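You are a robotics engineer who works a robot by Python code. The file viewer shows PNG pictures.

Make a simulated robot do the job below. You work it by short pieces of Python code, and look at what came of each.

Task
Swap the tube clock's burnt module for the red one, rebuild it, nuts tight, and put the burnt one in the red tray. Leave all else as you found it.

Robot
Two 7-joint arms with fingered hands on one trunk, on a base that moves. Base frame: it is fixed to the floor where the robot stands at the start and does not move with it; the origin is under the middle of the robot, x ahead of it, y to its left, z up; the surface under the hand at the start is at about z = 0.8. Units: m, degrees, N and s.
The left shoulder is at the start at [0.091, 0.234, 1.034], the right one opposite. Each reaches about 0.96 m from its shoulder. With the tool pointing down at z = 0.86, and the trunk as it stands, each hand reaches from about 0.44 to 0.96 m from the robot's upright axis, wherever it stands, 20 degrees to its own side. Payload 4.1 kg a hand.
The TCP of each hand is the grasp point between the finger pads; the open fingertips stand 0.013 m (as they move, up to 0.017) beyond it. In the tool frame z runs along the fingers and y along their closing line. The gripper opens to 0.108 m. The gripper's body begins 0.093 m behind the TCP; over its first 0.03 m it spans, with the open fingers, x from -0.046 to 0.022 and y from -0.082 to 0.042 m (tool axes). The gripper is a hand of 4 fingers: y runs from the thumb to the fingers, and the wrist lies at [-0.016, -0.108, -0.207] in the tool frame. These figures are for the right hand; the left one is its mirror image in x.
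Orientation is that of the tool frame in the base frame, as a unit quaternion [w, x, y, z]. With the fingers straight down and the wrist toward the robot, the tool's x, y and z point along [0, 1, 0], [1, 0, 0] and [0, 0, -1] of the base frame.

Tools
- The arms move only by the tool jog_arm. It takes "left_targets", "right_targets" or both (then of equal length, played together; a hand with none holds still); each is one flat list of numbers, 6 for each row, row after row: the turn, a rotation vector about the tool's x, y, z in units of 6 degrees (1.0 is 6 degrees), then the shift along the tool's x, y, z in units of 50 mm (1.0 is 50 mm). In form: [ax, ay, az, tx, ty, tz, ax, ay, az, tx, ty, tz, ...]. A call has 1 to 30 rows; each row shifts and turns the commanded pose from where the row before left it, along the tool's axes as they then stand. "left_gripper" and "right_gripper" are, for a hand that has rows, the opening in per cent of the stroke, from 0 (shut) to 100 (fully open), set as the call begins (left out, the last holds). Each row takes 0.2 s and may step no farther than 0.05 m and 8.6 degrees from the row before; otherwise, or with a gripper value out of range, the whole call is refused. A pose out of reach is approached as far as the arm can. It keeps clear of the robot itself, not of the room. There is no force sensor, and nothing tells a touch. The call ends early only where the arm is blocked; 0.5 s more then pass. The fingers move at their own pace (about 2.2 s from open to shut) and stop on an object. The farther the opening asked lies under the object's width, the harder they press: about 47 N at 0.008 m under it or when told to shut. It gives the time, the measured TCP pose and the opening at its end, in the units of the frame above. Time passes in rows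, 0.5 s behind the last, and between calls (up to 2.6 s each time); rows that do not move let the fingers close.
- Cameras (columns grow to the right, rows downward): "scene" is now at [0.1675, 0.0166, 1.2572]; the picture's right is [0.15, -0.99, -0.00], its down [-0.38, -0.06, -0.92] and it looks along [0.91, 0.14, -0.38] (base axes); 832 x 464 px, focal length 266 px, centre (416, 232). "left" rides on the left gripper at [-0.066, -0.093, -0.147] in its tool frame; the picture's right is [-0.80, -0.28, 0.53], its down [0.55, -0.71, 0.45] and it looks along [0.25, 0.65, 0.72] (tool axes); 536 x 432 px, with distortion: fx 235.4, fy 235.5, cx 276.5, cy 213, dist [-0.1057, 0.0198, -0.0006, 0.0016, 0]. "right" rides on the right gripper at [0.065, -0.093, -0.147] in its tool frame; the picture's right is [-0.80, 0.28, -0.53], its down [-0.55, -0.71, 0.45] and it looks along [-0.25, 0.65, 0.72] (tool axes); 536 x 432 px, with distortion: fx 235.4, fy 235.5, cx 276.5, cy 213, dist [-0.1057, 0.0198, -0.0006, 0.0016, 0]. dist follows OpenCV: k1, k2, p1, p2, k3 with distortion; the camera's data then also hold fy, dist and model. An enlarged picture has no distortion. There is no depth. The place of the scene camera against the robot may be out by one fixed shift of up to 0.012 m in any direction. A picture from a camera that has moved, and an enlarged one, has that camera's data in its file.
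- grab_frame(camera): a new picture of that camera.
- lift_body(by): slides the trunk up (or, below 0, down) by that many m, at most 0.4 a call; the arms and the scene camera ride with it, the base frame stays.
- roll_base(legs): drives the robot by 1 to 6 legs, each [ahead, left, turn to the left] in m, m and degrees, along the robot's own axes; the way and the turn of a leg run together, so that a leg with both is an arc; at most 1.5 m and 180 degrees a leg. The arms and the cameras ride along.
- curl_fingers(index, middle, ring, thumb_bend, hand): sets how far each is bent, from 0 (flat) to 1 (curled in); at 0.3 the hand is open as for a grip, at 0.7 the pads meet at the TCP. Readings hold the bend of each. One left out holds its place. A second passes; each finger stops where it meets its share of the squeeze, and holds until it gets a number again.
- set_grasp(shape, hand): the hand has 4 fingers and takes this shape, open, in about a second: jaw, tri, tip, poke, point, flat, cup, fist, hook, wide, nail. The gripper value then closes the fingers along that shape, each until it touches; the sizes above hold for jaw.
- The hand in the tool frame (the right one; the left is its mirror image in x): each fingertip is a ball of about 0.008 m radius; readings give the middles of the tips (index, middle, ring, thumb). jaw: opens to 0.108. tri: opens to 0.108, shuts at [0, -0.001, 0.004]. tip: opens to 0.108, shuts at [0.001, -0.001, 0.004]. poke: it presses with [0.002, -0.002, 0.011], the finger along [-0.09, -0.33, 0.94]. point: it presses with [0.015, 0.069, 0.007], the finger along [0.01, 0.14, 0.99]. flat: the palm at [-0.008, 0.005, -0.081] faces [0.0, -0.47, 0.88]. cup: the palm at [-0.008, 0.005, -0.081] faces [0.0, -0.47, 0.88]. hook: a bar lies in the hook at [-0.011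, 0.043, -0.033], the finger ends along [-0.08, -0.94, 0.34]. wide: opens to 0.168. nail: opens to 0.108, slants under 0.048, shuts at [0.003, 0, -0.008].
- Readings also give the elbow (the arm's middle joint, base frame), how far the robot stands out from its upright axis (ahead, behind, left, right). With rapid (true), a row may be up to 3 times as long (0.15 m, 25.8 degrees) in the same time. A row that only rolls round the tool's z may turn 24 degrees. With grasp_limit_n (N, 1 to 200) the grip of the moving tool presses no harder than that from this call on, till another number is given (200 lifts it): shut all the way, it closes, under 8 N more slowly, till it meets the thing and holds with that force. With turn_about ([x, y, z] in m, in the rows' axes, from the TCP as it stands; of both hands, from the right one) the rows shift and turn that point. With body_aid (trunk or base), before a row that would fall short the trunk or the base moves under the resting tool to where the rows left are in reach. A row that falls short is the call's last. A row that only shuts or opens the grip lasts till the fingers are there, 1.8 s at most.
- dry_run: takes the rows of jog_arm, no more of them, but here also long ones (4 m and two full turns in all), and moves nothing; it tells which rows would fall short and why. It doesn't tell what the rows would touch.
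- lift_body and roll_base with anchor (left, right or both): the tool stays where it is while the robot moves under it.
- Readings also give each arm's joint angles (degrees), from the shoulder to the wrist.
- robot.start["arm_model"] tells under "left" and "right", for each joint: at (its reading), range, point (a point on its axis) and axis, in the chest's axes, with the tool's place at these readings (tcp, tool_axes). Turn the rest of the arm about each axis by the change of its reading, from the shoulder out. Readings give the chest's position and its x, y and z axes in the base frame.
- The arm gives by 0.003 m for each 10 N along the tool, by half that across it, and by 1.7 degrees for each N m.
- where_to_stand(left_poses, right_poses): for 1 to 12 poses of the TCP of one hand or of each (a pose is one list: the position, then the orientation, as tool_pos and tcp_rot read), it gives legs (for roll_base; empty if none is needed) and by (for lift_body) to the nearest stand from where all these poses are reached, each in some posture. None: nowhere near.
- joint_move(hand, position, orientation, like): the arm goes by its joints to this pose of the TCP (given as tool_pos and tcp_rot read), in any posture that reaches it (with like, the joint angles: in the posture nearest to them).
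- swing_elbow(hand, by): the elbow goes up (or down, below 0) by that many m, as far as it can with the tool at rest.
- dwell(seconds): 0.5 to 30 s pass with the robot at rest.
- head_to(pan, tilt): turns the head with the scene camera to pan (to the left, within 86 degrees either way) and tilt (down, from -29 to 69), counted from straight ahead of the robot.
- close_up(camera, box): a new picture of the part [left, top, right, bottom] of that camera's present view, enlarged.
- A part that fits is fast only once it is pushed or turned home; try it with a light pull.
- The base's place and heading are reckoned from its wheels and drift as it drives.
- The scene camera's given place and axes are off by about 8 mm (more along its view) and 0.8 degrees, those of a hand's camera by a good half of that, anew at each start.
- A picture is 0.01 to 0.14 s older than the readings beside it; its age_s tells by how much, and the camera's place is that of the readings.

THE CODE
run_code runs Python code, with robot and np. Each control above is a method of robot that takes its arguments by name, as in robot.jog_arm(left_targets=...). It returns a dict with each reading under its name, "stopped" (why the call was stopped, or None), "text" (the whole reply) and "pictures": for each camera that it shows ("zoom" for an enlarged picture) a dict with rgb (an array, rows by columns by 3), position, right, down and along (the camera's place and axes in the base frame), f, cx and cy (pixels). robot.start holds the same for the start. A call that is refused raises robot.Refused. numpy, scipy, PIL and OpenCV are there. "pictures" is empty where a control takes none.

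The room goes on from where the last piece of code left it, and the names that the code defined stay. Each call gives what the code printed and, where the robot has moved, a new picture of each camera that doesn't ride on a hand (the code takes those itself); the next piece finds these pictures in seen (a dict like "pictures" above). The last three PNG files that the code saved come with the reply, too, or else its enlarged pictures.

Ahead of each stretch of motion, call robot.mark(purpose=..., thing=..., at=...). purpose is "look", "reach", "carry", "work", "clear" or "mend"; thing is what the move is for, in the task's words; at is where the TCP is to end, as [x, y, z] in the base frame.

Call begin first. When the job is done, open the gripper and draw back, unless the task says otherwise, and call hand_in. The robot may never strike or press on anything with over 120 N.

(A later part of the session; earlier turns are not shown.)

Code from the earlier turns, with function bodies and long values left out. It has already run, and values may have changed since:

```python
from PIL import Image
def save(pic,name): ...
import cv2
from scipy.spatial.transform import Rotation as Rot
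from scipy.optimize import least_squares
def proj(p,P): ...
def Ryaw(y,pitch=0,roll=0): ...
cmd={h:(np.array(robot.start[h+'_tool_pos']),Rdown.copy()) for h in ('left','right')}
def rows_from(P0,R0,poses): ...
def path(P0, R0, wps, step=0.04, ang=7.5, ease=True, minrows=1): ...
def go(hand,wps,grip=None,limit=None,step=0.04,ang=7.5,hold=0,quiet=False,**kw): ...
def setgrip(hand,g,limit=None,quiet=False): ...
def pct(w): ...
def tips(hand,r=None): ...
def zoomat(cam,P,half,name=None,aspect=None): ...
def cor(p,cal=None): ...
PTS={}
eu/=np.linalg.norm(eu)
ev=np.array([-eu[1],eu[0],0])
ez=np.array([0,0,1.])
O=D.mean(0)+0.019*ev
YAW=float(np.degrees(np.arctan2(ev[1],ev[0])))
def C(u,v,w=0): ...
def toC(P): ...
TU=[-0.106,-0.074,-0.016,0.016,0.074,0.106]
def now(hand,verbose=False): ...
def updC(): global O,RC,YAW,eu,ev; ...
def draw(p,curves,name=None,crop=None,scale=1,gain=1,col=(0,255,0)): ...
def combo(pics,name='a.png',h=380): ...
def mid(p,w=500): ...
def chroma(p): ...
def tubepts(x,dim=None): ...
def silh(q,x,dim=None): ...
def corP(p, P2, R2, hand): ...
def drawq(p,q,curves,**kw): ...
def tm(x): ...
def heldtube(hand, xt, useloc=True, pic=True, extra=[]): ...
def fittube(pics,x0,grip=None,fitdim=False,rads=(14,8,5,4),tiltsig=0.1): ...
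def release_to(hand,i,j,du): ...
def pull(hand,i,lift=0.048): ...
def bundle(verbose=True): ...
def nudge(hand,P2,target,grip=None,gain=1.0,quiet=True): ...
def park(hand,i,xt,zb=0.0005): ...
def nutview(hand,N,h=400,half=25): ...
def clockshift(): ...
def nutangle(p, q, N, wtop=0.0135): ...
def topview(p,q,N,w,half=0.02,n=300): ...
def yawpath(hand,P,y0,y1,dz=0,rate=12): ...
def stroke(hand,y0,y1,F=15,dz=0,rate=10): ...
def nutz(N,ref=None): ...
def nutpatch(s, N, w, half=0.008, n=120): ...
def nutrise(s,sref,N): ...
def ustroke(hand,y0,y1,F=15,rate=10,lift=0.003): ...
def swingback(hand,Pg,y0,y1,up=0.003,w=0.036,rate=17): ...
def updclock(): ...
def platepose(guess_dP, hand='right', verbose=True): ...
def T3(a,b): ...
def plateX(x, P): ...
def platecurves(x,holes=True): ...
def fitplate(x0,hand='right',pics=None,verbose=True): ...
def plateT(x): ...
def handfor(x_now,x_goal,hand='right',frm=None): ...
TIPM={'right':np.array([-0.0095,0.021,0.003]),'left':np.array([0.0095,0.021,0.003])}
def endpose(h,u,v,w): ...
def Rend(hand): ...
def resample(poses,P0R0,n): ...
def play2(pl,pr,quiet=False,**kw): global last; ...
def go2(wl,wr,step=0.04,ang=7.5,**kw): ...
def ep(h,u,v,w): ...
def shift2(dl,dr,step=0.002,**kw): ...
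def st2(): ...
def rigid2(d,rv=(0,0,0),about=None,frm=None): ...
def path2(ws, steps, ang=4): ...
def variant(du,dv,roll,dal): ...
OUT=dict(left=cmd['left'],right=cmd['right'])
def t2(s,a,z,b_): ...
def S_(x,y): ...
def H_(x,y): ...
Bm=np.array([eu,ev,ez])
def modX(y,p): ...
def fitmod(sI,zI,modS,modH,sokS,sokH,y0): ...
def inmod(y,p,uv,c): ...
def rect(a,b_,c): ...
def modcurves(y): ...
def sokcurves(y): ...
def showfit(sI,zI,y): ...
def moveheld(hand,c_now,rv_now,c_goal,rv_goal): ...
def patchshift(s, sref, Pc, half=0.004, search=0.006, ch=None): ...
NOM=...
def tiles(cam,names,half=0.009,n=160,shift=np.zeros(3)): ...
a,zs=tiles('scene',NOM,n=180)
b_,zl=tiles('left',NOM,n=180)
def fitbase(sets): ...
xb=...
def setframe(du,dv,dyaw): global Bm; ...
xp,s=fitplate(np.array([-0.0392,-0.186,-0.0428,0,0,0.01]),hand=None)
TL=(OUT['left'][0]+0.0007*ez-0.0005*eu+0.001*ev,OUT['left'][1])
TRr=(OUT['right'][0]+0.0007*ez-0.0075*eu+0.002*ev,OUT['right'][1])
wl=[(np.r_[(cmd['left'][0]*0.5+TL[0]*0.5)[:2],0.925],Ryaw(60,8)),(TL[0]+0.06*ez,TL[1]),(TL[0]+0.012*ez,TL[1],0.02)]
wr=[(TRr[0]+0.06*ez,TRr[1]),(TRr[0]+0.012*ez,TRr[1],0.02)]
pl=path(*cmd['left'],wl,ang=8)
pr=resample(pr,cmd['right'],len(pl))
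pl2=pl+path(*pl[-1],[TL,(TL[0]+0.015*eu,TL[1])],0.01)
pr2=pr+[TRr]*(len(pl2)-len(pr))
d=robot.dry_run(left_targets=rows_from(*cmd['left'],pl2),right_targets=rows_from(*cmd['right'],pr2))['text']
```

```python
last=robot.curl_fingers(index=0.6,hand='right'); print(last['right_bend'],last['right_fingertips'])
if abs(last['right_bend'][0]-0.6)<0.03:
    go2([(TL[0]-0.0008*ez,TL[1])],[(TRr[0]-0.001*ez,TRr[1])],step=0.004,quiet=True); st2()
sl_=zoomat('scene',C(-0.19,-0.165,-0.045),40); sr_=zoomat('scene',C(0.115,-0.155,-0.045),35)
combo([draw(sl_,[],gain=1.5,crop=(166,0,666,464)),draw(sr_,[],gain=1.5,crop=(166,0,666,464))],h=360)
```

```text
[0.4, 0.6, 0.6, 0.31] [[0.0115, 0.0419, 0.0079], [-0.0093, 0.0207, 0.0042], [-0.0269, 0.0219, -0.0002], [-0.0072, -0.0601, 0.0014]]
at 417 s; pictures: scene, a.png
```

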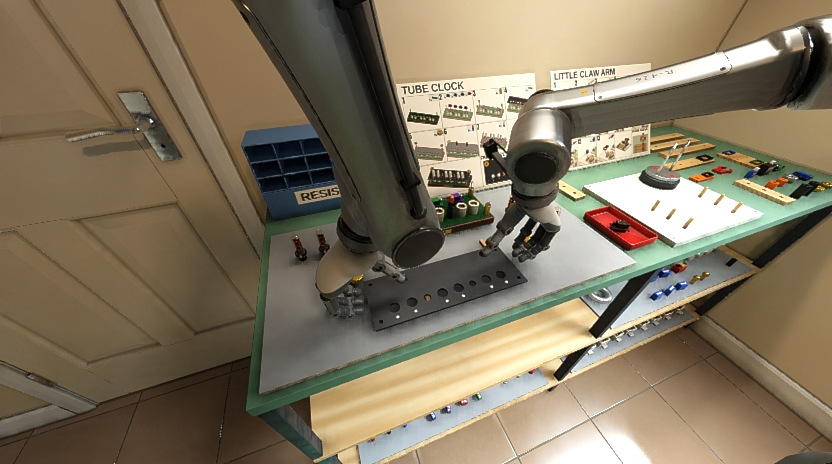

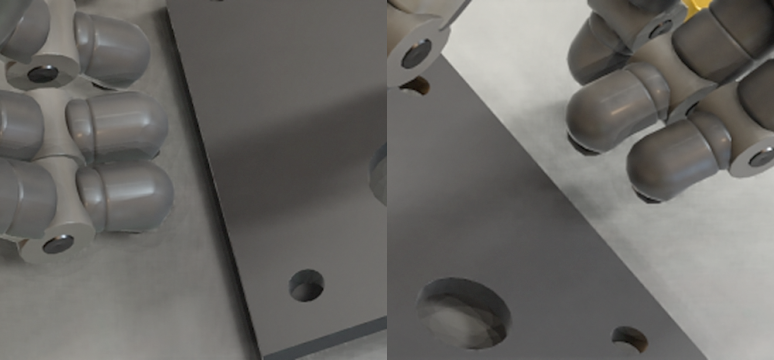

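```python
robot.mark(purpose='mend',thing='right fingers, to curl evenly for the cover plate',at=cmd['right'][0].tolist())
last=robot.curl_fingers(index=0.38,middle=0.38,ring=0.38,hand='right'); print(last['right_bend'],last['right_fingertips'])
last=robot.curl_fingers(index=0.6,middle=0.6,ring=0.6,hand='right'); print(last['right_bend'],last['right_fingertips'])
if max(abs(np.array(last['right_bend'][:3])-0.6))<0.03:
    robot.mark(purpose='reach',thing='cover plate, both short ends',at=TRr[0].tolist())
    go2([(TL[0]-0.0008*ez,TL[1])],[(TRr[0]-0.001*ez,TRr[1])],step=0.004,quiet=True); st2()
sl_=zoomat('scene',C(-0.19,-0.165,-0.045),40); sr_=zoomat('scene',C(0.115,-0.155,-0.045),35)
combo([draw(sl_,[],gain=1.5,crop=(166,0,666,464)),draw(sr_,[],gain=1.5,crop=(166,0,666,464))],h=360)
```

```text
[0.37, 0.39, 0.38, 0.31] [[0.0072, 0.0473, 0.0077], [-0.0099, 0.0492, 0.0041], [-0.0266, 0.051, 0.0011], [-0.0072, -0.0601, 0.0014]]
[0.4, 0.59, 0.6, 0.31] [[0.0109, 0.0417, 0.0079], [-0.0101, 0.0232, 0.0039], [-0.0282, 0.0216, 0.0008], [-0.0072, -0.0601, 0.0014]]
at 420 s; pictures: scene, a.png
```

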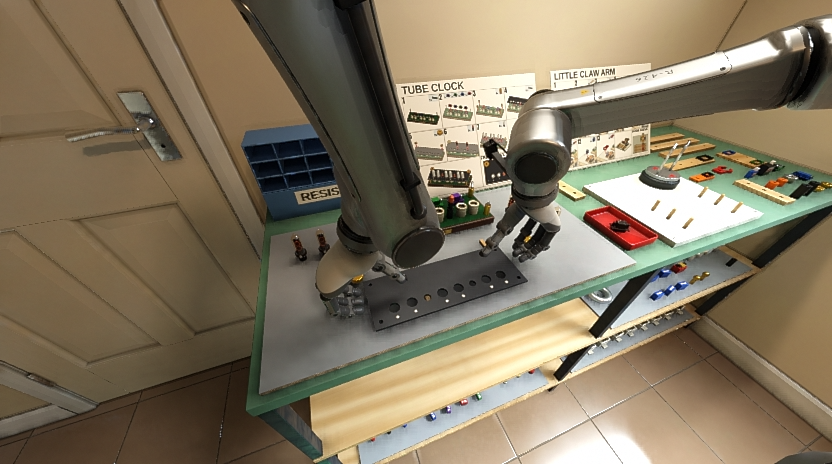

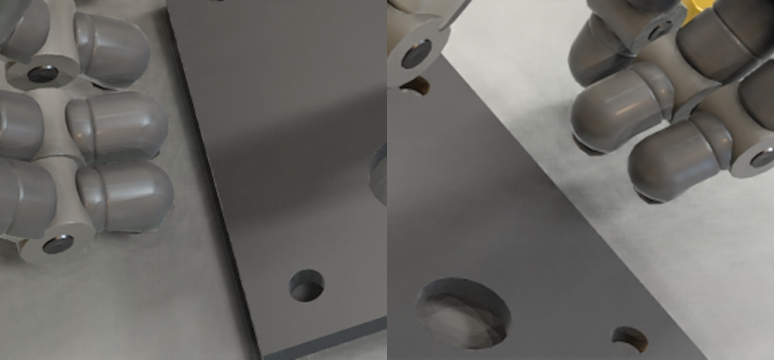

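```python
P,R=cmd['right']
go('right',[(P+0.015*ez,R)],step=0.008,grip=45,quiet=True); print(last['right_bend'],last['right_fingertips'])
setgrip('right',pct(0.027),quiet=True); print(last['right_bend'],last['right_fingertips'],last['right_shape'],last['right_opening'])
z=zoomat('right',tips('right')[:3].mean(0)+0.02*ez,90); save(z,'a.png')
```

```text
[0.45, 0.52, 0.52, 0.49] [[0.0083, 0.0423, 0.0036], [-0.0098, 0.0319, 0.0035], [-0.0283, 0.0328, 0.0001], [-0.0027, -0.0359, 0.0034]]
[0.62, 0.61, 0.6, 0.6] [[0.0083, 0.0188, 0.0042], [-0.0096, 0.0199, 0.0041], [-0.0281, 0.0216, 0.0], [-0.0005, -0.0185, 0.0024]] jaw 0.0271
at 422 s; pictures: scene, a.png
```

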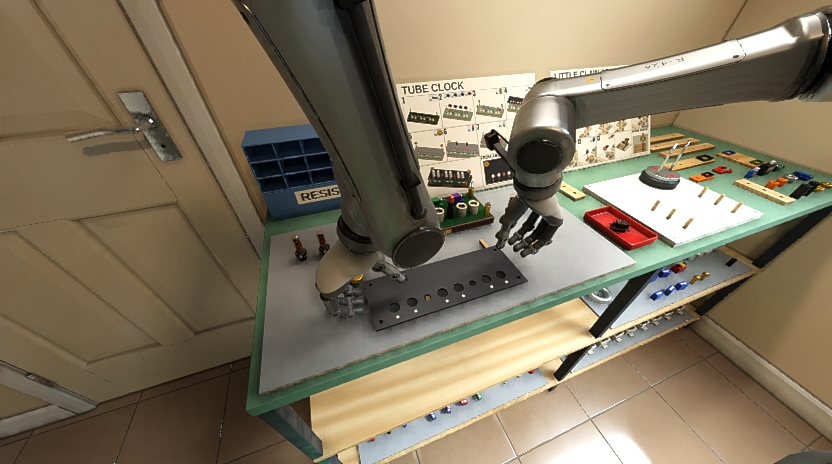

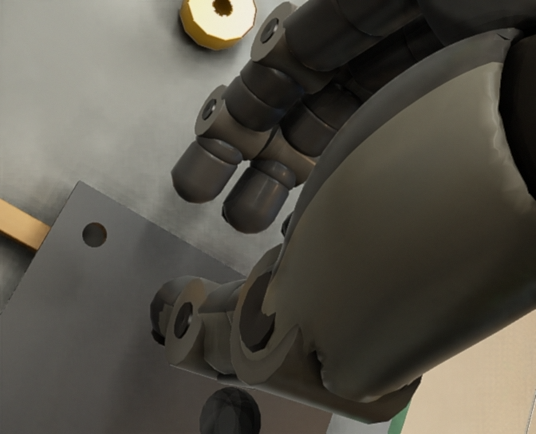

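```python
last=robot.curl_fingers(thumb_bend=0.3,hand='right'); print(last['right_bend'],last['right_fingertips'])
robot.mark(purpose='reach',thing='cover plate, both short ends',at=TRr[0].tolist())
if last['right_bend'][3]<0.4 and min(last['right_bend'][:3])>0.57:
    go2([(TL[0]-0.0008*ez,TL[1])],[(TRr[0]-0.0015*ez+0.001*eu,TRr[1])],step=0.006,quiet=True); st2(); print(last['right_bend'])
sl_=zoomat('scene',C(-0.19,-0.165,-0.045),40); sr_=zoomat('scene',C(0.115,-0.155,-0.045),35)
combo([draw(sl_,[],gain=1.5,crop=(166,0,666,464)),draw(sr_,[],gain=1.5,crop=(166,0,666,464))],h=360)
```

```text
[0.6, 0.6, 0.6, 0.31] [[0.0077, 0.0213, 0.0043], [-0.0098, 0.0214, 0.0045], [-0.0281, 0.0216, 0.0], [-0.0071, -0.0577, 0.0034]]
now left [0.4419 0.0251 0.8324] err [-0.4  1.3  3.9] rot [0.01 0.11 0.06] C [-181.5 -153.3  -41.2]
    [0.6, 0.6, 0.6, 0.33] [[-199.1, -144.3, -51.4], [-199.4, -162.2, -53.5], [-202.2, -181.4, -52.0]]
now right [ 0.5105 -0.2522  0.832 ] err [-0.3 -3.2  2.2] rot [ 0.2  -0.05  0.23] C [ 104.  -145.2  -41.6]
    [0.6, 0.6, 0.6, 0.32] [[121.6, -135.9, -52.7], [121.7, -153.2, -54.8], [123.4, -171.9, -52.6]]
[0.6, 0.6, 0.6, 0.32]
at 425 s; pictures: scene, a.png
```

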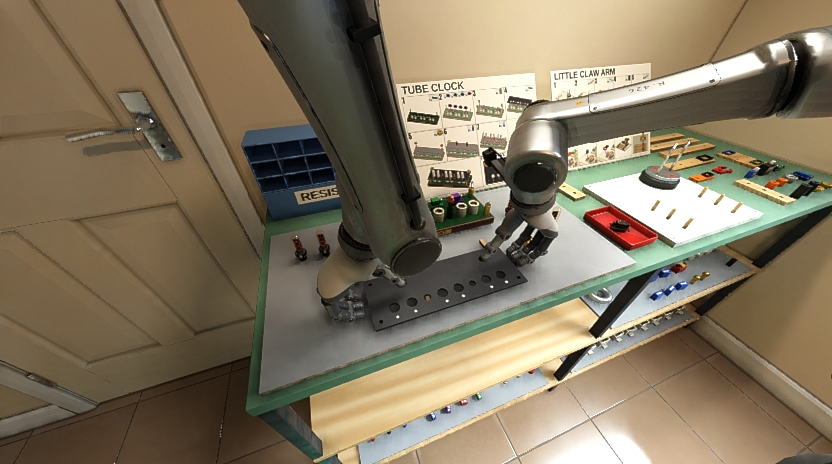

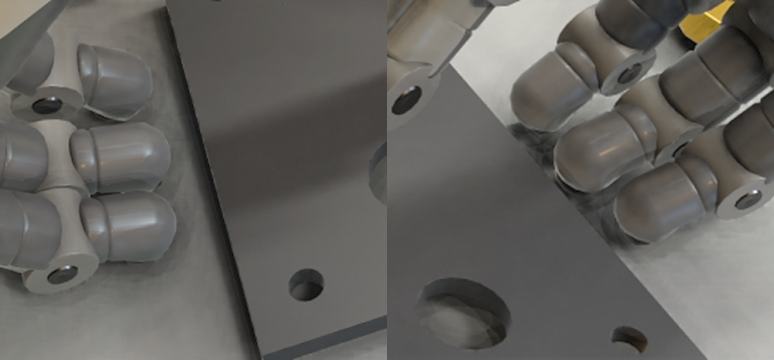

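```python
last=robot.curl_fingers(ring=0.62,hand='left'); last=robot.curl_fingers(ring=0.615,hand='right')
shift2(0.0105*eu,-0.0118*eu,step=0.002,quiet=True); st2()
xq,s=fitplate(xp,hand=None)
robot.mark(purpose='carry',thing='cover plate, back onto the clock',at=(cmd['right'][0]+0.008*ez).tolist())
shift2(0.007*ez,0.007*ez,step=0.002,quiet=True); st2()
xq,s=fitplate(xq+[0,0,0.006,0,0,0],hand=None)
draw(s,platecurves(xq,False),'a.png',gain=1.3)
```

```text
now left [0.4443 0.0175 0.8324] err [-0.2  4.   3.8] rot [0.24 0.16 0.02] C [-173.5 -152.5  -41.3]
    [0.6, 0.59, 0.62, 0.33] [[-192.5, -143.9, -52.3], [-191.9, -160.7, -54.3], [-191.7, -180.4, -49.6]]
now right [ 0.5079 -0.2411  0.8299] err [-0.4 -3.6  0.1] rot [ 0.03 -0.14  0.15] C [  92.7 -145.4  -43.7]
    [0.59, 0.59, 0.6, 0.32] [[112.4, -135.8, -53.0], [112.3, -154.6, -55.4], [111.7, -172.1, -52.2]]
plate shift [ -39.4 -186.3  -42. ] rot uvw [-0.3   0.09  0.52] dots 6 0 edges 43 med res 0.08 hand corr [0. 0. 0.]
now left [0.4423 0.0182 0.8381] err [-2.2  4.7  2.6] rot [0.42 0.23 0.05] C [-174.7 -154.4  -35.6]
    [0.61, 0.6, 0.61, 0.33] [[-190.1, -144.2, -44.5], [-190.5, -162.2, -46.5], [-189.7, -179.7, -45.1]]
now right [ 0.5088 -0.2424  0.8385] err [ 0.5 -5.   1.6] rot [ 0.01 -0.07  0.36] C [  94.2 -144.8  -35.2]
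    [0.59, 0.59, 0.6, 0.32] [[113.6, -134.3, -48.4], [113.9, -153.0, -50.0], [113.0, -172.5, -47.6]]
plate shift [ -42.3 -184.4  -40.3] rot uvw [-0.22 -2.48  0.19] dots 6 0 edges 43 med res 0.22 hand corr [0. 0. 0.]
at 431 s; pictures: scene, a.png
```

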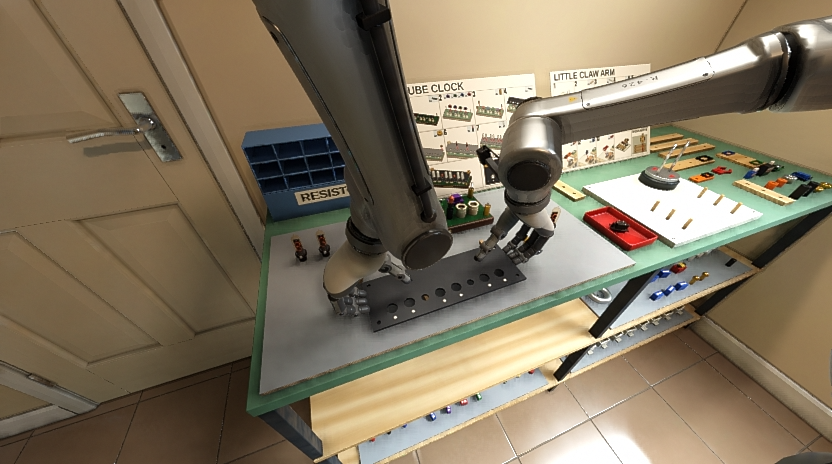

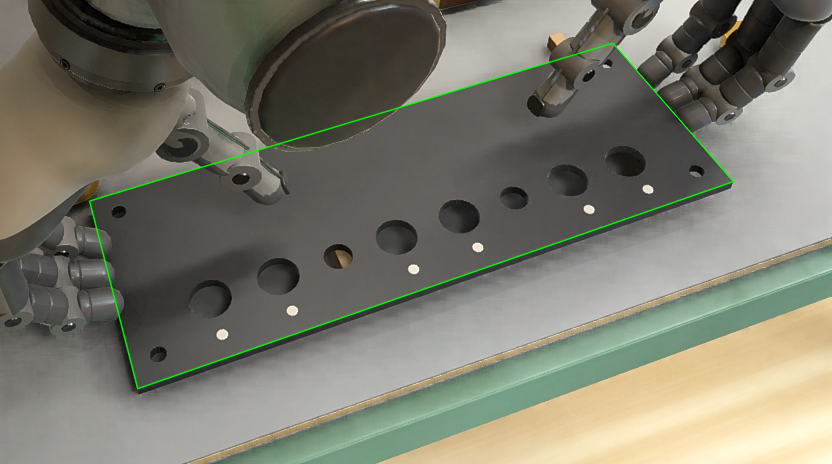

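```python
robot.mark(purpose='mend',thing='cover plate, take it lower by its ends',at=(cmd['right'][0]+0.01*eu+0.01*ez).tolist())
pl=path(*cmd['left'],[(cmd['left'][0]-0.010*eu-0.001*ez,cmd['left'][1],0.0025),(cmd['left'][0]-0.012*eu+0.012*ez,cmd['left'][1],0.006)])
pr=path(*cmd['right'],[(cmd['right'][0]+0.009*eu-0.005*ez,cmd['right'][1],0.0026),(cmd['right'][0]+0.012*eu+0.012*ez,cmd['right'][1],0.008)])
play2(pl,pr,quiet=True)
for h in ('left','right'): last=robot.curl_fingers(middle=1.0,hand=h)
st2()
xq,s=fitplate(xp,hand=None)
sl_=zoomat('scene',C(-0.2,-0.165,-0.02),50); sr_=zoomat('scene',C(0.125,-0.155,-0.02),45)
combo([draw(sl_,[],gain=1.5,crop=(116,0,716,464)),draw(sr_,[],gain=1.5,crop=(116,0,716,464))],h=360)
```

```text
now left [0.4401 0.0281 0.8525] err [-1.9  2.9  4.9] rot [0.13 0.09 0.15] C [-184.8 -154.4  -21.2]
    [0.6, 0.9, 0.62, 0.33] [[-200.9, -144.0, -33.5], [-177.7, -169.5, 22.6], [-200.8, -180.6, -31.3]]
now right [ 0.5116 -0.252   0.8501] err [ 0.8 -2.8  1.2] rot [ 0.33 -0.11  0.26] C [ 104.1 -144.1  -23.6]
    [0.6, 0.8, 0.61, 0.32] [[123.4, -136.7, -33.0], [98.9, -157.6, -6.3], [123.1, -171.7, -33.5]]
plate shift [ -38.  -187.3  -41.7] rot uvw [-0.37  0.16  1.15] dots 6 0 edges 54 med res 0.1 hand corr [0. 0. 0.]
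at 435 s; pictures: scene, a.png
```

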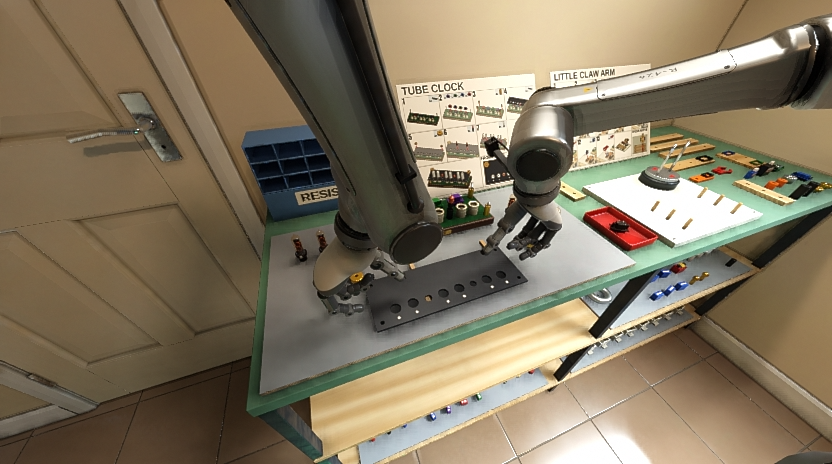

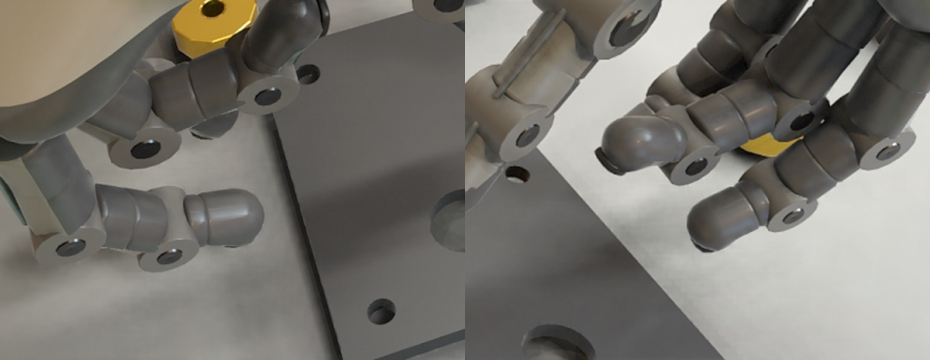

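```python
def tipgoal(h,meas_mid,goal_mid,rv):
    P,R=cmd[h]; dR=Bm.T@Rot.from_rotvec(rv,degrees=True).as_matrix()@Bm; c=P+R@TIPM[h]
    return c+dR@(P-c)+(np.array(goal_mid)-np.array(meas_mid))/1000@Bm,dR@R
for roll,dal in ((2.5,3),(2.0,2),(2.5,5)):
    gl=tipgoal('left',(-200.8,-162.3,-32.4),(-196,-165,-56.3),(roll,-dal,0))
    poses=path(*cmd['left'],[gl,(gl[0]+0.012*eu,gl[1])],0.008); d=robot.dry_run(left_targets=rows_from(*cmd['left'],poses))['text'].split('\n')[0]; print(roll,dal,d[:120])
    if d.startswith('every'): break
gr=tipgoal('right',(123.2,-154.2,-33.2),(120.5,-153,-55.8),(0,0,1))
if d.startswith('every'):
    go2([(gl[0]+0.005*ez,gl[1],0.008),(gl[0],gl[1],0.002)],[(gr[0]+0.005*ez,gr[1],0.008),(gr[0],gr[1],0.002)],quiet=True); st2()
    sl_=zoomat('scene',C(-0.19,-0.165,-0.04),40); sr_=zoomat('scene',C(0.115,-0.155,-0.04),35)
    combo([draw(sl_,[],gain=1.5,crop=(166,0,666,464)),draw(sr_,[],gain=1.5,crop=(166,0,666,464))],h=360)
```

```text
2.5 3 left hand would fall short: row 4 (row 4: the arm would meet the robot's body; short by 0.007 m and 1.0 degrees; another
2.0 2 left hand would fall short: row 4, 6 (row 4: the arm would meet the robot's body; short by 0.005 m and 1.0 degrees; anot
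2.5 5 left hand would fall short: row 4 (row 4: the arm would meet the robot's body; short by 0.007 m and 2.0 degrees; another
at 435 s; pictures: scene
```

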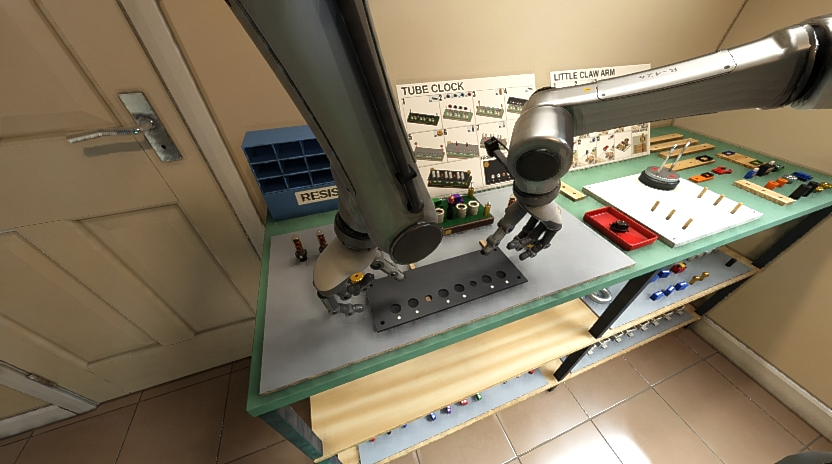

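```python
robot.mark(purpose='reach',thing='cover plate, both short ends',at=gr[0].tolist())
c0=last['chest position'][2]
last=robot.lift_body(by=-0.016); print(c0,last['chest position'],last['stopped'])
for h in cmd: cmd[h]=(cmd[h][0]-0.016*ez,cmd[h][1])
st2()
def tipmid(h):
    P,R=now(h); t=np.array(last[h+'_fingertips'])[[0,2]]@R.T+P; return toC(t)*1000
ml,mr=tipmid('left').mean(0),tipmid('right').mean(0); print(ml,mr)
gl=tipgoal('left',ml,(-196,-165,-56.0),(2.5,-1.5,0)); gr=tipgoal('right',mr,(120.5,-153,-55.8),(0,0,1))
poses=path(*cmd['left'],[gl,(gl[0]+0.012*eu-0.002*ez,gl[1])],0.004); d=robot.dry_run(left_targets=rows_from(*cmd['left'],poses))['text'].split('\n')[0]; print(d[:200])
if d.startswith('every'):
    go2([gl],[gr],step=0.002,ang=1,quiet=True); st2()
    sl_=zoomat('scene',C(-0.19,-0.165,-0.04),40); sr_=zoomat('scene',C(0.115,-0.155,-0.04),35)
    combo([draw(sl_,[],gain=1.5,crop=(166,0,666,464)),draw(sr_,[],gain=1.5,crop=(166,0,666,464))],h=360)
```

```text
1.0201 [0.0041, -0.002, 1.0027] None
now left [0.4393 0.0276 0.8358] err [-2.7  2.4  4.3] rot [0.09 0.05 0.03] C [-184.5 -155.3  -37.9]
    [0.6, 0.95, 0.62, 0.33] [[-200.7, -146.4, -49.6], [-187.7, -172.1, 14.8], [-200.6, -183.0, -47.4]]
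now right [ 0.5097 -0.2542  0.8338] err [-1.1 -5.   1. ] rot [ 0.22 -0.14  0.26] C [ 105.9 -146.4  -39.8]
    [0.6, 0.88, 0.61, 0.32] [[123.9, -136.7, -49.6], [93.9, -160.8, -0.1], [123.6, -171.7, -50.1]]
[-202.0644 -163.665   -48.2698] [ 124.9972 -155.2238  -49.2703]
left hand would fall short: row 3 (row 3: the arm would meet the robot's body; short by 0.003 m and 1.0 degrees; another posture of the arm reaches the last pose; with body_aid the robot looks for a p
at 436 s; pictures: scene
```

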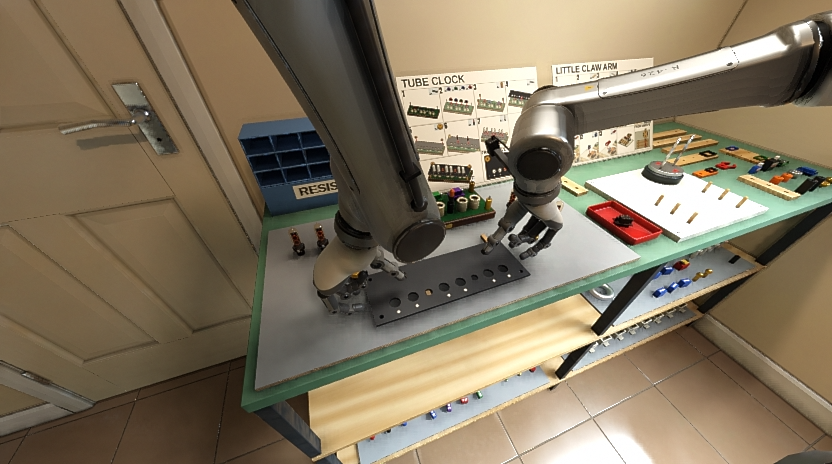

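```python
last=robot.lift_body(by=-0.04,anchor='both'); print(last['chest position'],last['stopped'],last['left_joint angles'])
st2()
ml,mr=tipmid('left').mean(0),tipmid('right').mean(0); print(ml,mr)
gl=tipgoal('left',ml,(-196,-165,-56.0),(2.5,-1.0,0)); gr=tipgoal('right',mr,(120.5,-153,-55.8),(0,0,1))
poses=path(*cmd['left'],[gl,(gl[0]+0.012*eu-0.002*ez,gl[1])],0.004); d=robot.dry_run(left_targets=rows_from(*cmd['left'],poses))['text'].split('\n')[0]; print(d[:200])
if d.startswith('every'):
    go2([gl],[gr],step=0.002,ang=1,quiet=True); st2()
    sl_=zoomat('scene',C(-0.19,-0.165,-0.04),40); sr_=zoomat('scene',C(0.115,-0.155,-0.04),35)
    combo([draw(sl_,[],gain=1.5,crop=(166,0,666,464)),draw(sr_,[],gain=1.5,crop=(166,0,666,464))],h=360)
```

```text
[0.0031, -0.0024, 0.9648] None [160.4, 17.2, -132.0, 127.5, 154.8, -39.9, 169.2]
now left [0.439  0.0275 0.8355] err [-3.   2.3  4. ] rot [0.01 0.13 0.09] C [-184.5 -155.6  -38.1]
    [0.6, 1.0, 0.62, 0.33] [[-201.0, -145.9, -48.7], [-197.9, -173.2, 21.0], [-200.9, -182.6, -46.5]]
now right [ 0.5114 -0.2522  0.8331] err [ 0.6 -3.   0.3] rot [ 0.21 -0.04  0.28] C [ 104.2 -144.3  -40.5]
    [0.6, 0.94, 0.61, 0.32] [[122.2, -137.2, -49.6], [100.7, -163.3, 12.0], [121.9, -172.2, -50.1]]
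[-202.0005 -163.9866  -48.5335] [ 123.3623 -153.1295  -49.981 ]
every row is in reach
now left [0.4394 0.0216 0.8303] err [-2.4  2.4  5.6] rot [0.27 0.29 0.52] C [-178.6 -156.5  -43.4]
    [0.6, 1.0, 0.62, 0.33] [[-195.2, -147.0, -56.1], [-192.8, -177.1, 12.5], [-194.8, -183.7, -55.4]]
now right [ 0.5093 -0.2491  0.8286] err [-0.7 -2.8  1.5] rot [0.32 0.   0.23] C [ 100.8 -145.6  -45.1]
    [0.6, 1.0, 0.61, 0.32] [[119.9, -136.6, -55.6], [113.0, -162.2, 13.4], [120.2, -171.7, -56.0]]
at 439 s; pictures: scene, a.png
```

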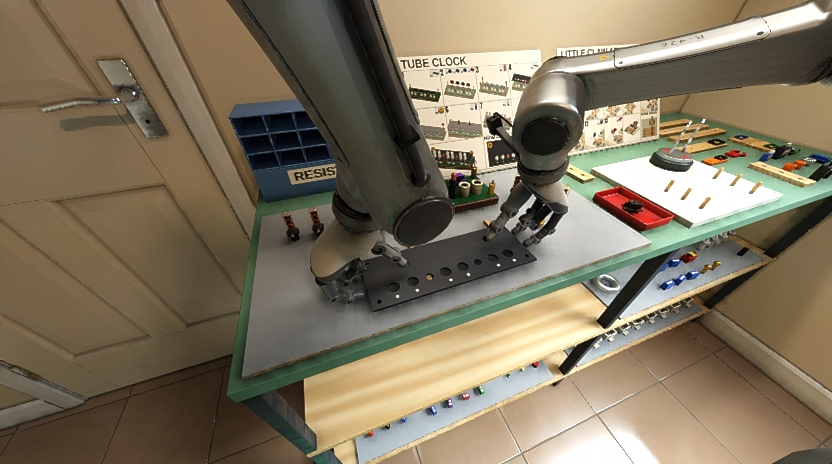

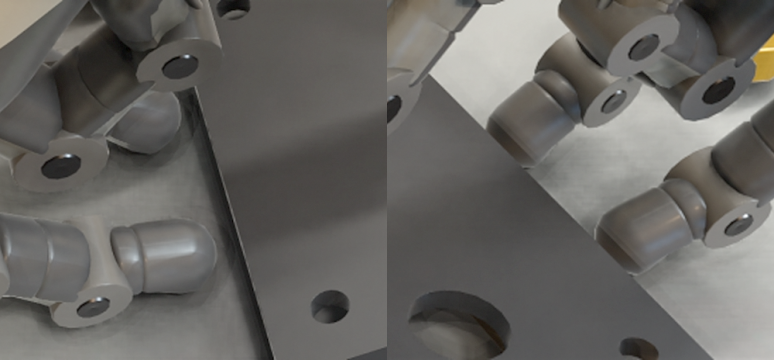

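```python
xq0,s=fitplate(xq,hand=None)
shift2(0.0085*eu+0.0003*ez,-0.0095*eu+0.0003*ez,step=0.0015,quiet=True); st2()
xq,s=fitplate(xq0,hand=None)
draw(s,platecurves(xq,False),'a.png',gain=1.3)
```

```text
plate shift [ -38.  -187.1  -41.8] rot uvw [-0.4   0.09  1.14] dots 6 0 edges 56 med res 0.26 hand corr [0. 0. 0.]
now left [0.4411 0.0153 0.8291] err [-2.4  4.3  4.1] rot [0.58 0.24 0.53] C [-172.1 -156.2  -44.6]
    [0.59, 1.0, 0.62, 0.33] [[-188.9, -146.2, -56.5], [-186.2, -176.2, 12.1], [-188.9, -183.8, -56.4]]
now right [ 0.5076 -0.2428  0.8299] err [-0.4 -5.8  2.6] rot [0.18 0.03 0.35] C [  94.3 -146.   -43.8]
    [0.58, 1.0, 0.6, 0.32] [[114.4, -136.4, -54.6], [105.7, -163.3, 16.5], [115.3, -172.8, -53.6]]
plate shift [ -37.9 -187.5  -41.9] rot uvw [-0.43  0.11  1.27] dots 6 0 edges 52 med res 0.19 hand corr [0. 0. 0.]
at 442 s; pictures: scene, a.png
```

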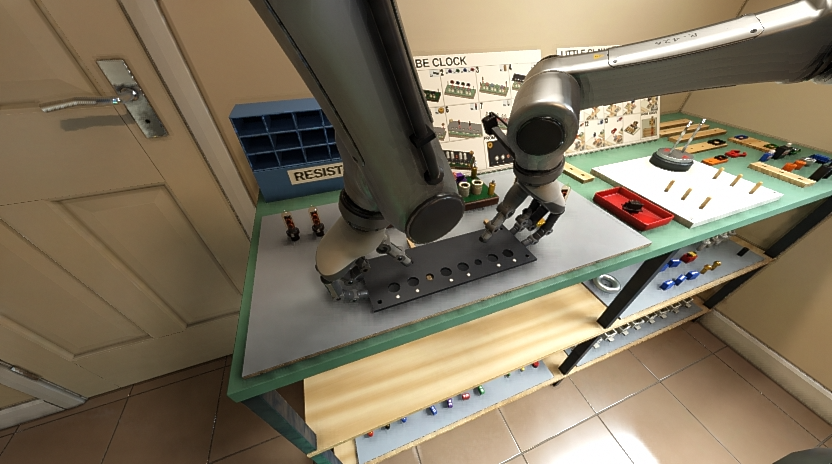

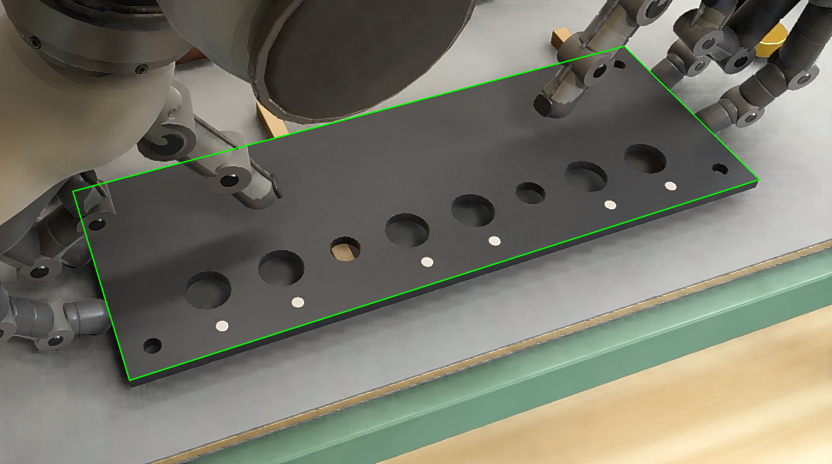

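```python
robot.mark(purpose='carry',thing='cover plate, back onto the clock',at=(cmd['right'][0]+0.007*ez).tolist())
shift2(0.007*ez,0.007*ez,step=0.002,quiet=True); st2()
xq,s=fitplate(xq+[0,0,0.005,0,0,0],hand=None)
draw(s,platecurves(xq,False),'a.png',gain=1.3)
```

```text
now left [0.4399 0.0161 0.8358] err [-3.7  5.1  3.7] rot [0.42 0.05 0.41] C [-173.1 -157.2  -37.9]
    [0.59, 1.0, 0.63, 0.33] [[-188.8, -148.3, -48.8], [-186.1, -176.9, 19.5], [-189.6, -182.6, -47.4]]
now right [ 0.5074 -0.2426  0.8344] err [-0.6 -5.5  0. ] rot [0.12 0.07 0.28] C [  94.  -146.2  -39.3]
    [0.58, 1.0, 0.61, 0.32] [[115.1, -136.5, -50.0], [106.4, -163.3, 21.1], [115.6, -173.6, -47.9]]
plate shift [ -38.  -187.9  -38.3] rot uvw [-3.15 -1.26  1.53] dots 6 0 edges 54 med res 0.32 hand corr [0. 0. 0.]
at 444 s; pictures: scene, a.png
```

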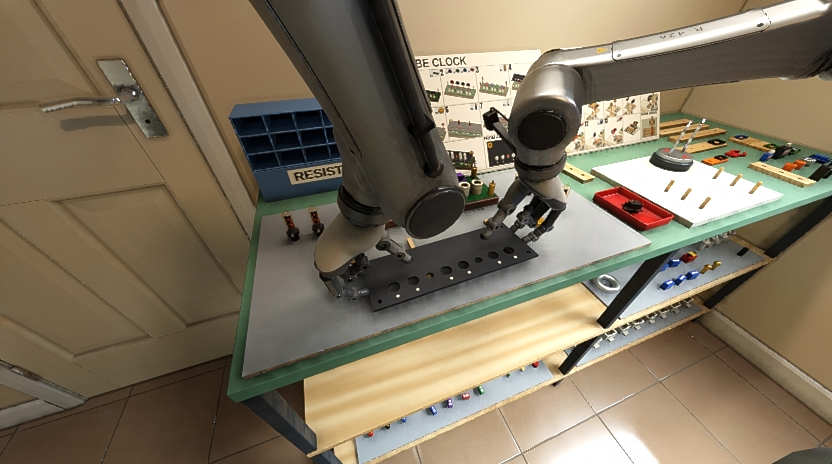

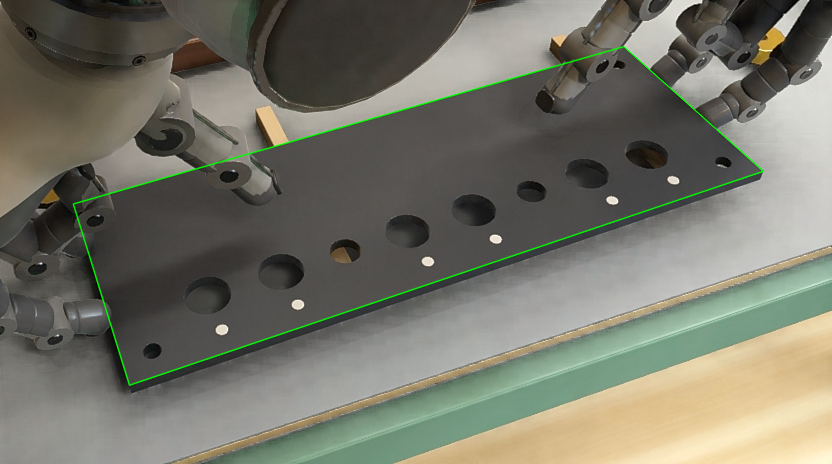

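```python
robot.mark(purpose='mend',thing='cover plate, squeeze it harder by its ends',at=(cmd['right'][0]-0.007*ez-0.004*eu).tolist())
Pl,Rl=cmd['left']; Pr,Rr=cmd['right']
pl=[(Pl-0.0025*k*eu,Rl) for k in (0.3,1,2,2.6)]+[(Pl-0.0065*eu-0.0024*k*ez,Rl) for k in (1,2,3)]
pr=[(Pr-0.002*k*ez+0.0008*k*eu,Rr) for k in (1,2,3,3.6)]; pr+=[(Pr-0.0072*ez+0.005*eu,Rr)]*3
play2(pl,pr,quiet=True); st2()
xq,s=fitplate(xq0,hand=None)
shift2(0.0105*eu,-0.009*eu,step=0.0015,quiet=True); st2()
xq,s=fitplate(xq,hand=None)
draw(s,platecurves(xq,False),'a.png',gain=1.3)
```

```text
now left [0.441  0.02   0.8297] err [-1.2  2.6  4.9] rot [0.1  0.01 0.44] C [-176.7 -155.3  -43.9]
    [0.6, 1.0, 0.62, 0.33] [[-192.9, -146.3, -54.0], [-190.1, -175.2, 13.6], [-192.1, -181.7, -55.3]]
now right [ 0.5092 -0.2463  0.8298] err [ 0.1 -4.4  2.7] rot [0.27 0.05 0.3 ] C [  98.  -145.2  -43.8]
    [0.6, 1.0, 0.61, 0.32] [[114.6, -137.0, -54.7], [108.0, -162.3, 14.1], [116.0, -172.4, -54.8]]
plate shift [ -38.8 -187.6  -41.7] rot uvw [-0.38  0.11  1.28] dots 6 0 edges 56 med res 0.13 hand corr [0. 0. 0.]
now left [0.4413 0.0138 0.8301] err [-3.1  6.8  5.2] rot [0.72 0.26 0.39] C [-170.6 -156.3  -43.6]
    [0.6, 1.0, 0.62, 0.33] [[-189.0, -147.1, -53.1], [-185.5, -175.6, 14.6], [-187.4, -183.8, -54.4]]
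now right [ 0.5072 -0.2406  0.8292] err [ 0.1 -7.5  2.1] rot [-0.39 -0.1   0.4 ] C [  92.  -145.9  -44.4]
    [0.57, 1.0, 0.58, 0.32] [[114.3, -135.0, -56.6], [103.2, -162.6, 14.7], [116.1, -173.9, -56.7]]
plate shift [ -37.1 -188.6  -41.8] rot uvw [-0.33  0.13  1.4 ] dots 6 0 edges 53 med res 0.17 hand corr [0. 0. 0.]
at 448 s; pictures: scene, a.png
```

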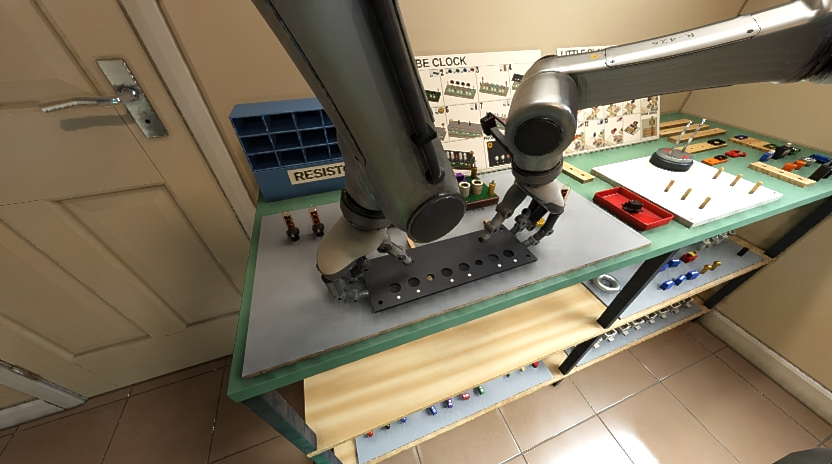

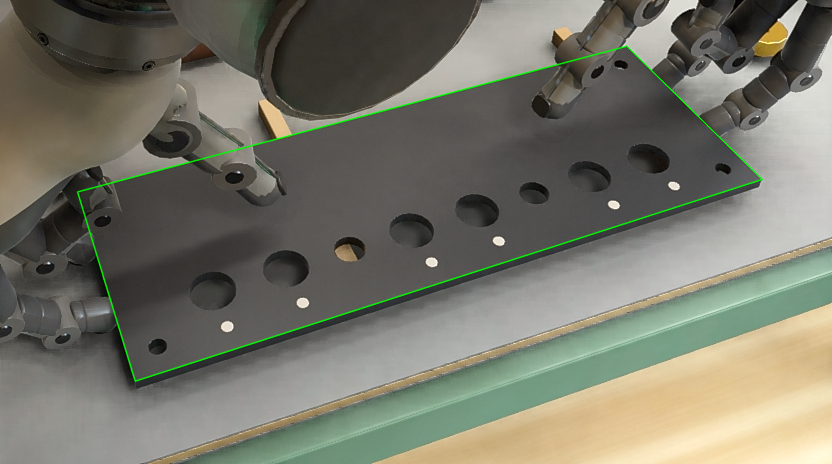

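```python
robot.mark(purpose='carry',thing='cover plate, back onto the clock',at=(cmd['right'][0]+0.007*ez).tolist())
shift2(0.0065*ez,0.001*ez,step=0.0015,quiet=True); st2()
xq,s=fitplate(xq+[0,0,0.002,0,0.015,0],hand=None)
draw(s,platecurves(xq,False),'a.png',gain=1.3,crop=(0,100,420,464))
```

```text
now left [0.4409 0.0148 0.8362] err [-3.5  7.7  4.8] rot [0.69 0.15 0.55] C [-171.6 -156.5  -37.5]
    [0.6, 1.0, 0.63, 0.33] [[-188.6, -144.8, -50.2], [-184.9, -176.1, 17.7], [-188.1, -185.3, -48.4]]
now right [ 0.5071 -0.2403  0.8296] err [ 0.  -7.2  1.4] rot [-0.37 -0.04  0.42] C [  91.8 -145.9  -44.1]
    [0.56, 1.0, 0.58, 0.32] [[114.2, -135.3, -56.4], [102.9, -162.6, 15.0], [114.7, -173.7, -55.8]]
plate shift [ -37.1 -188.1  -38.6] rot uvw [-0.49  1.45  1.27] dots 6 0 edges 54 med res 0.23 hand corr [0. 0. 0.]
at 449 s; pictures: scene, a.png
```

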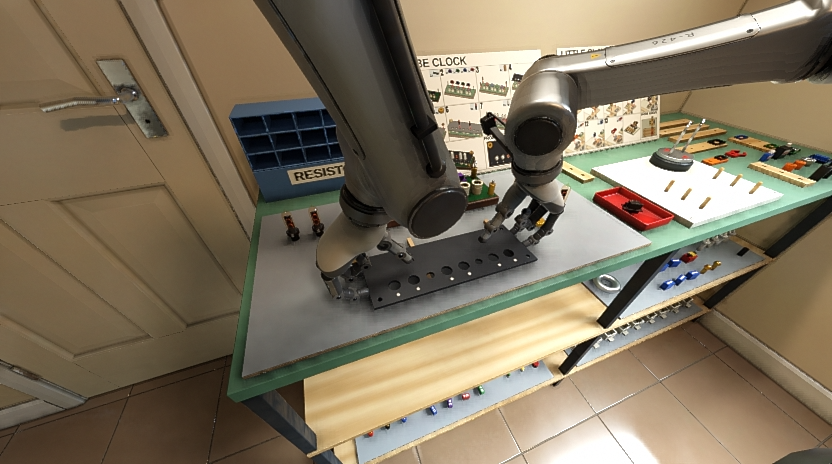

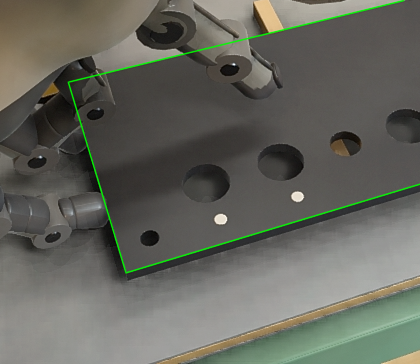

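```python
pl,pr=path2([dict(left=(cmd['left'][0]+0.001*ez,cmd['left'][1]),right=(cmd['right'][0]+0.0075*ez,cmd['right'][1])),dict(left=(cmd['left'][0]+0.007*ez,cmd['left'][1]),right=(cmd['right'][0]+0.0135*ez,cmd['right'][1]))],[0.0025,0.003])
play2(pl,pr,quiet=True); st2()
xq,s=fitplate(np.r_[xq[:2],-0.029,xq[3],0,xq[5]],hand=None)
draw(s,platecurves(xq,False),'a.png',gain=1.3)
```

```text
now left [0.442  0.0126 0.8433] err [-2.4  5.5  5. ] rot [0.56 0.19 0.56] C [-169.3 -155.9  -30.3]
    [0.6, 1.0, 0.63, 0.33] [[-186.0, -142.4, -41.5], [-183.0, -175.5, 24.7], [-185.2, -185.1, -43.2]]
now right [ 0.5054 -0.2398  0.8422] err [-1.7 -6.7  0.6] rot [-0.26  0.    0.24] C [  90.9 -147.5  -31.5]
    [0.55, 1.0, 0.57, 0.32] [[115.0, -138.0, -44.7], [102.7, -165.4, 26.9], [114.9, -176.2, -43.9]]
plate shift [ -35.9 -187.7  -29.9] rot uvw [0.14 0.67 0.86] dots 6 0 edges 52 med res 0.08 hand corr [0. 0. 0.]
at 451 s; pictures: scene, a.png
```

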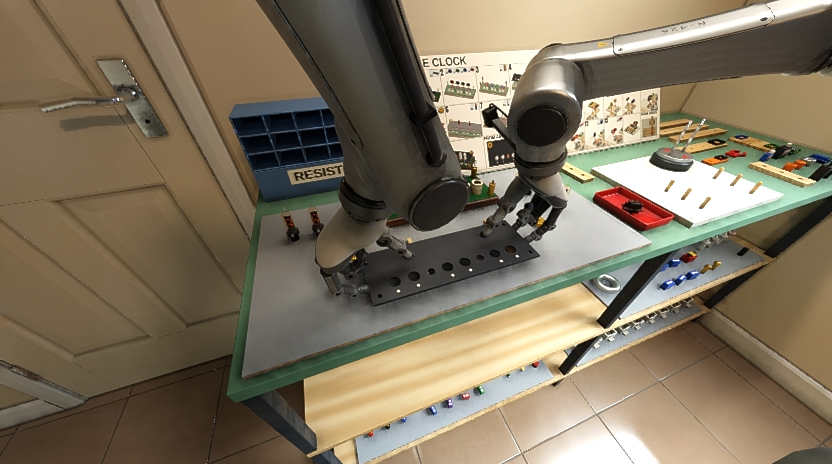

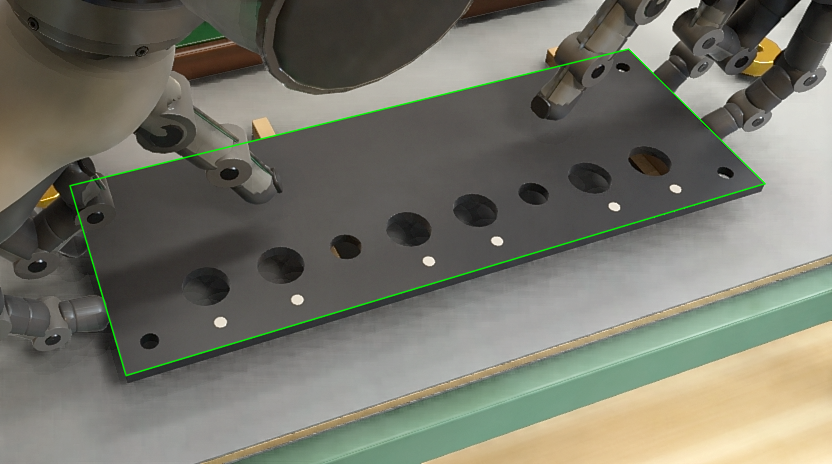

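```python
import inspect
p=robot.grab_frame(camera='scene')
from PIL import Image
Image.fromarray(p['pictures']['scene']['rgb']).resize((1664,928)).save('s.png')
print(p['text'])
```

```text
taken
at 451 s; pictures: s.png
```

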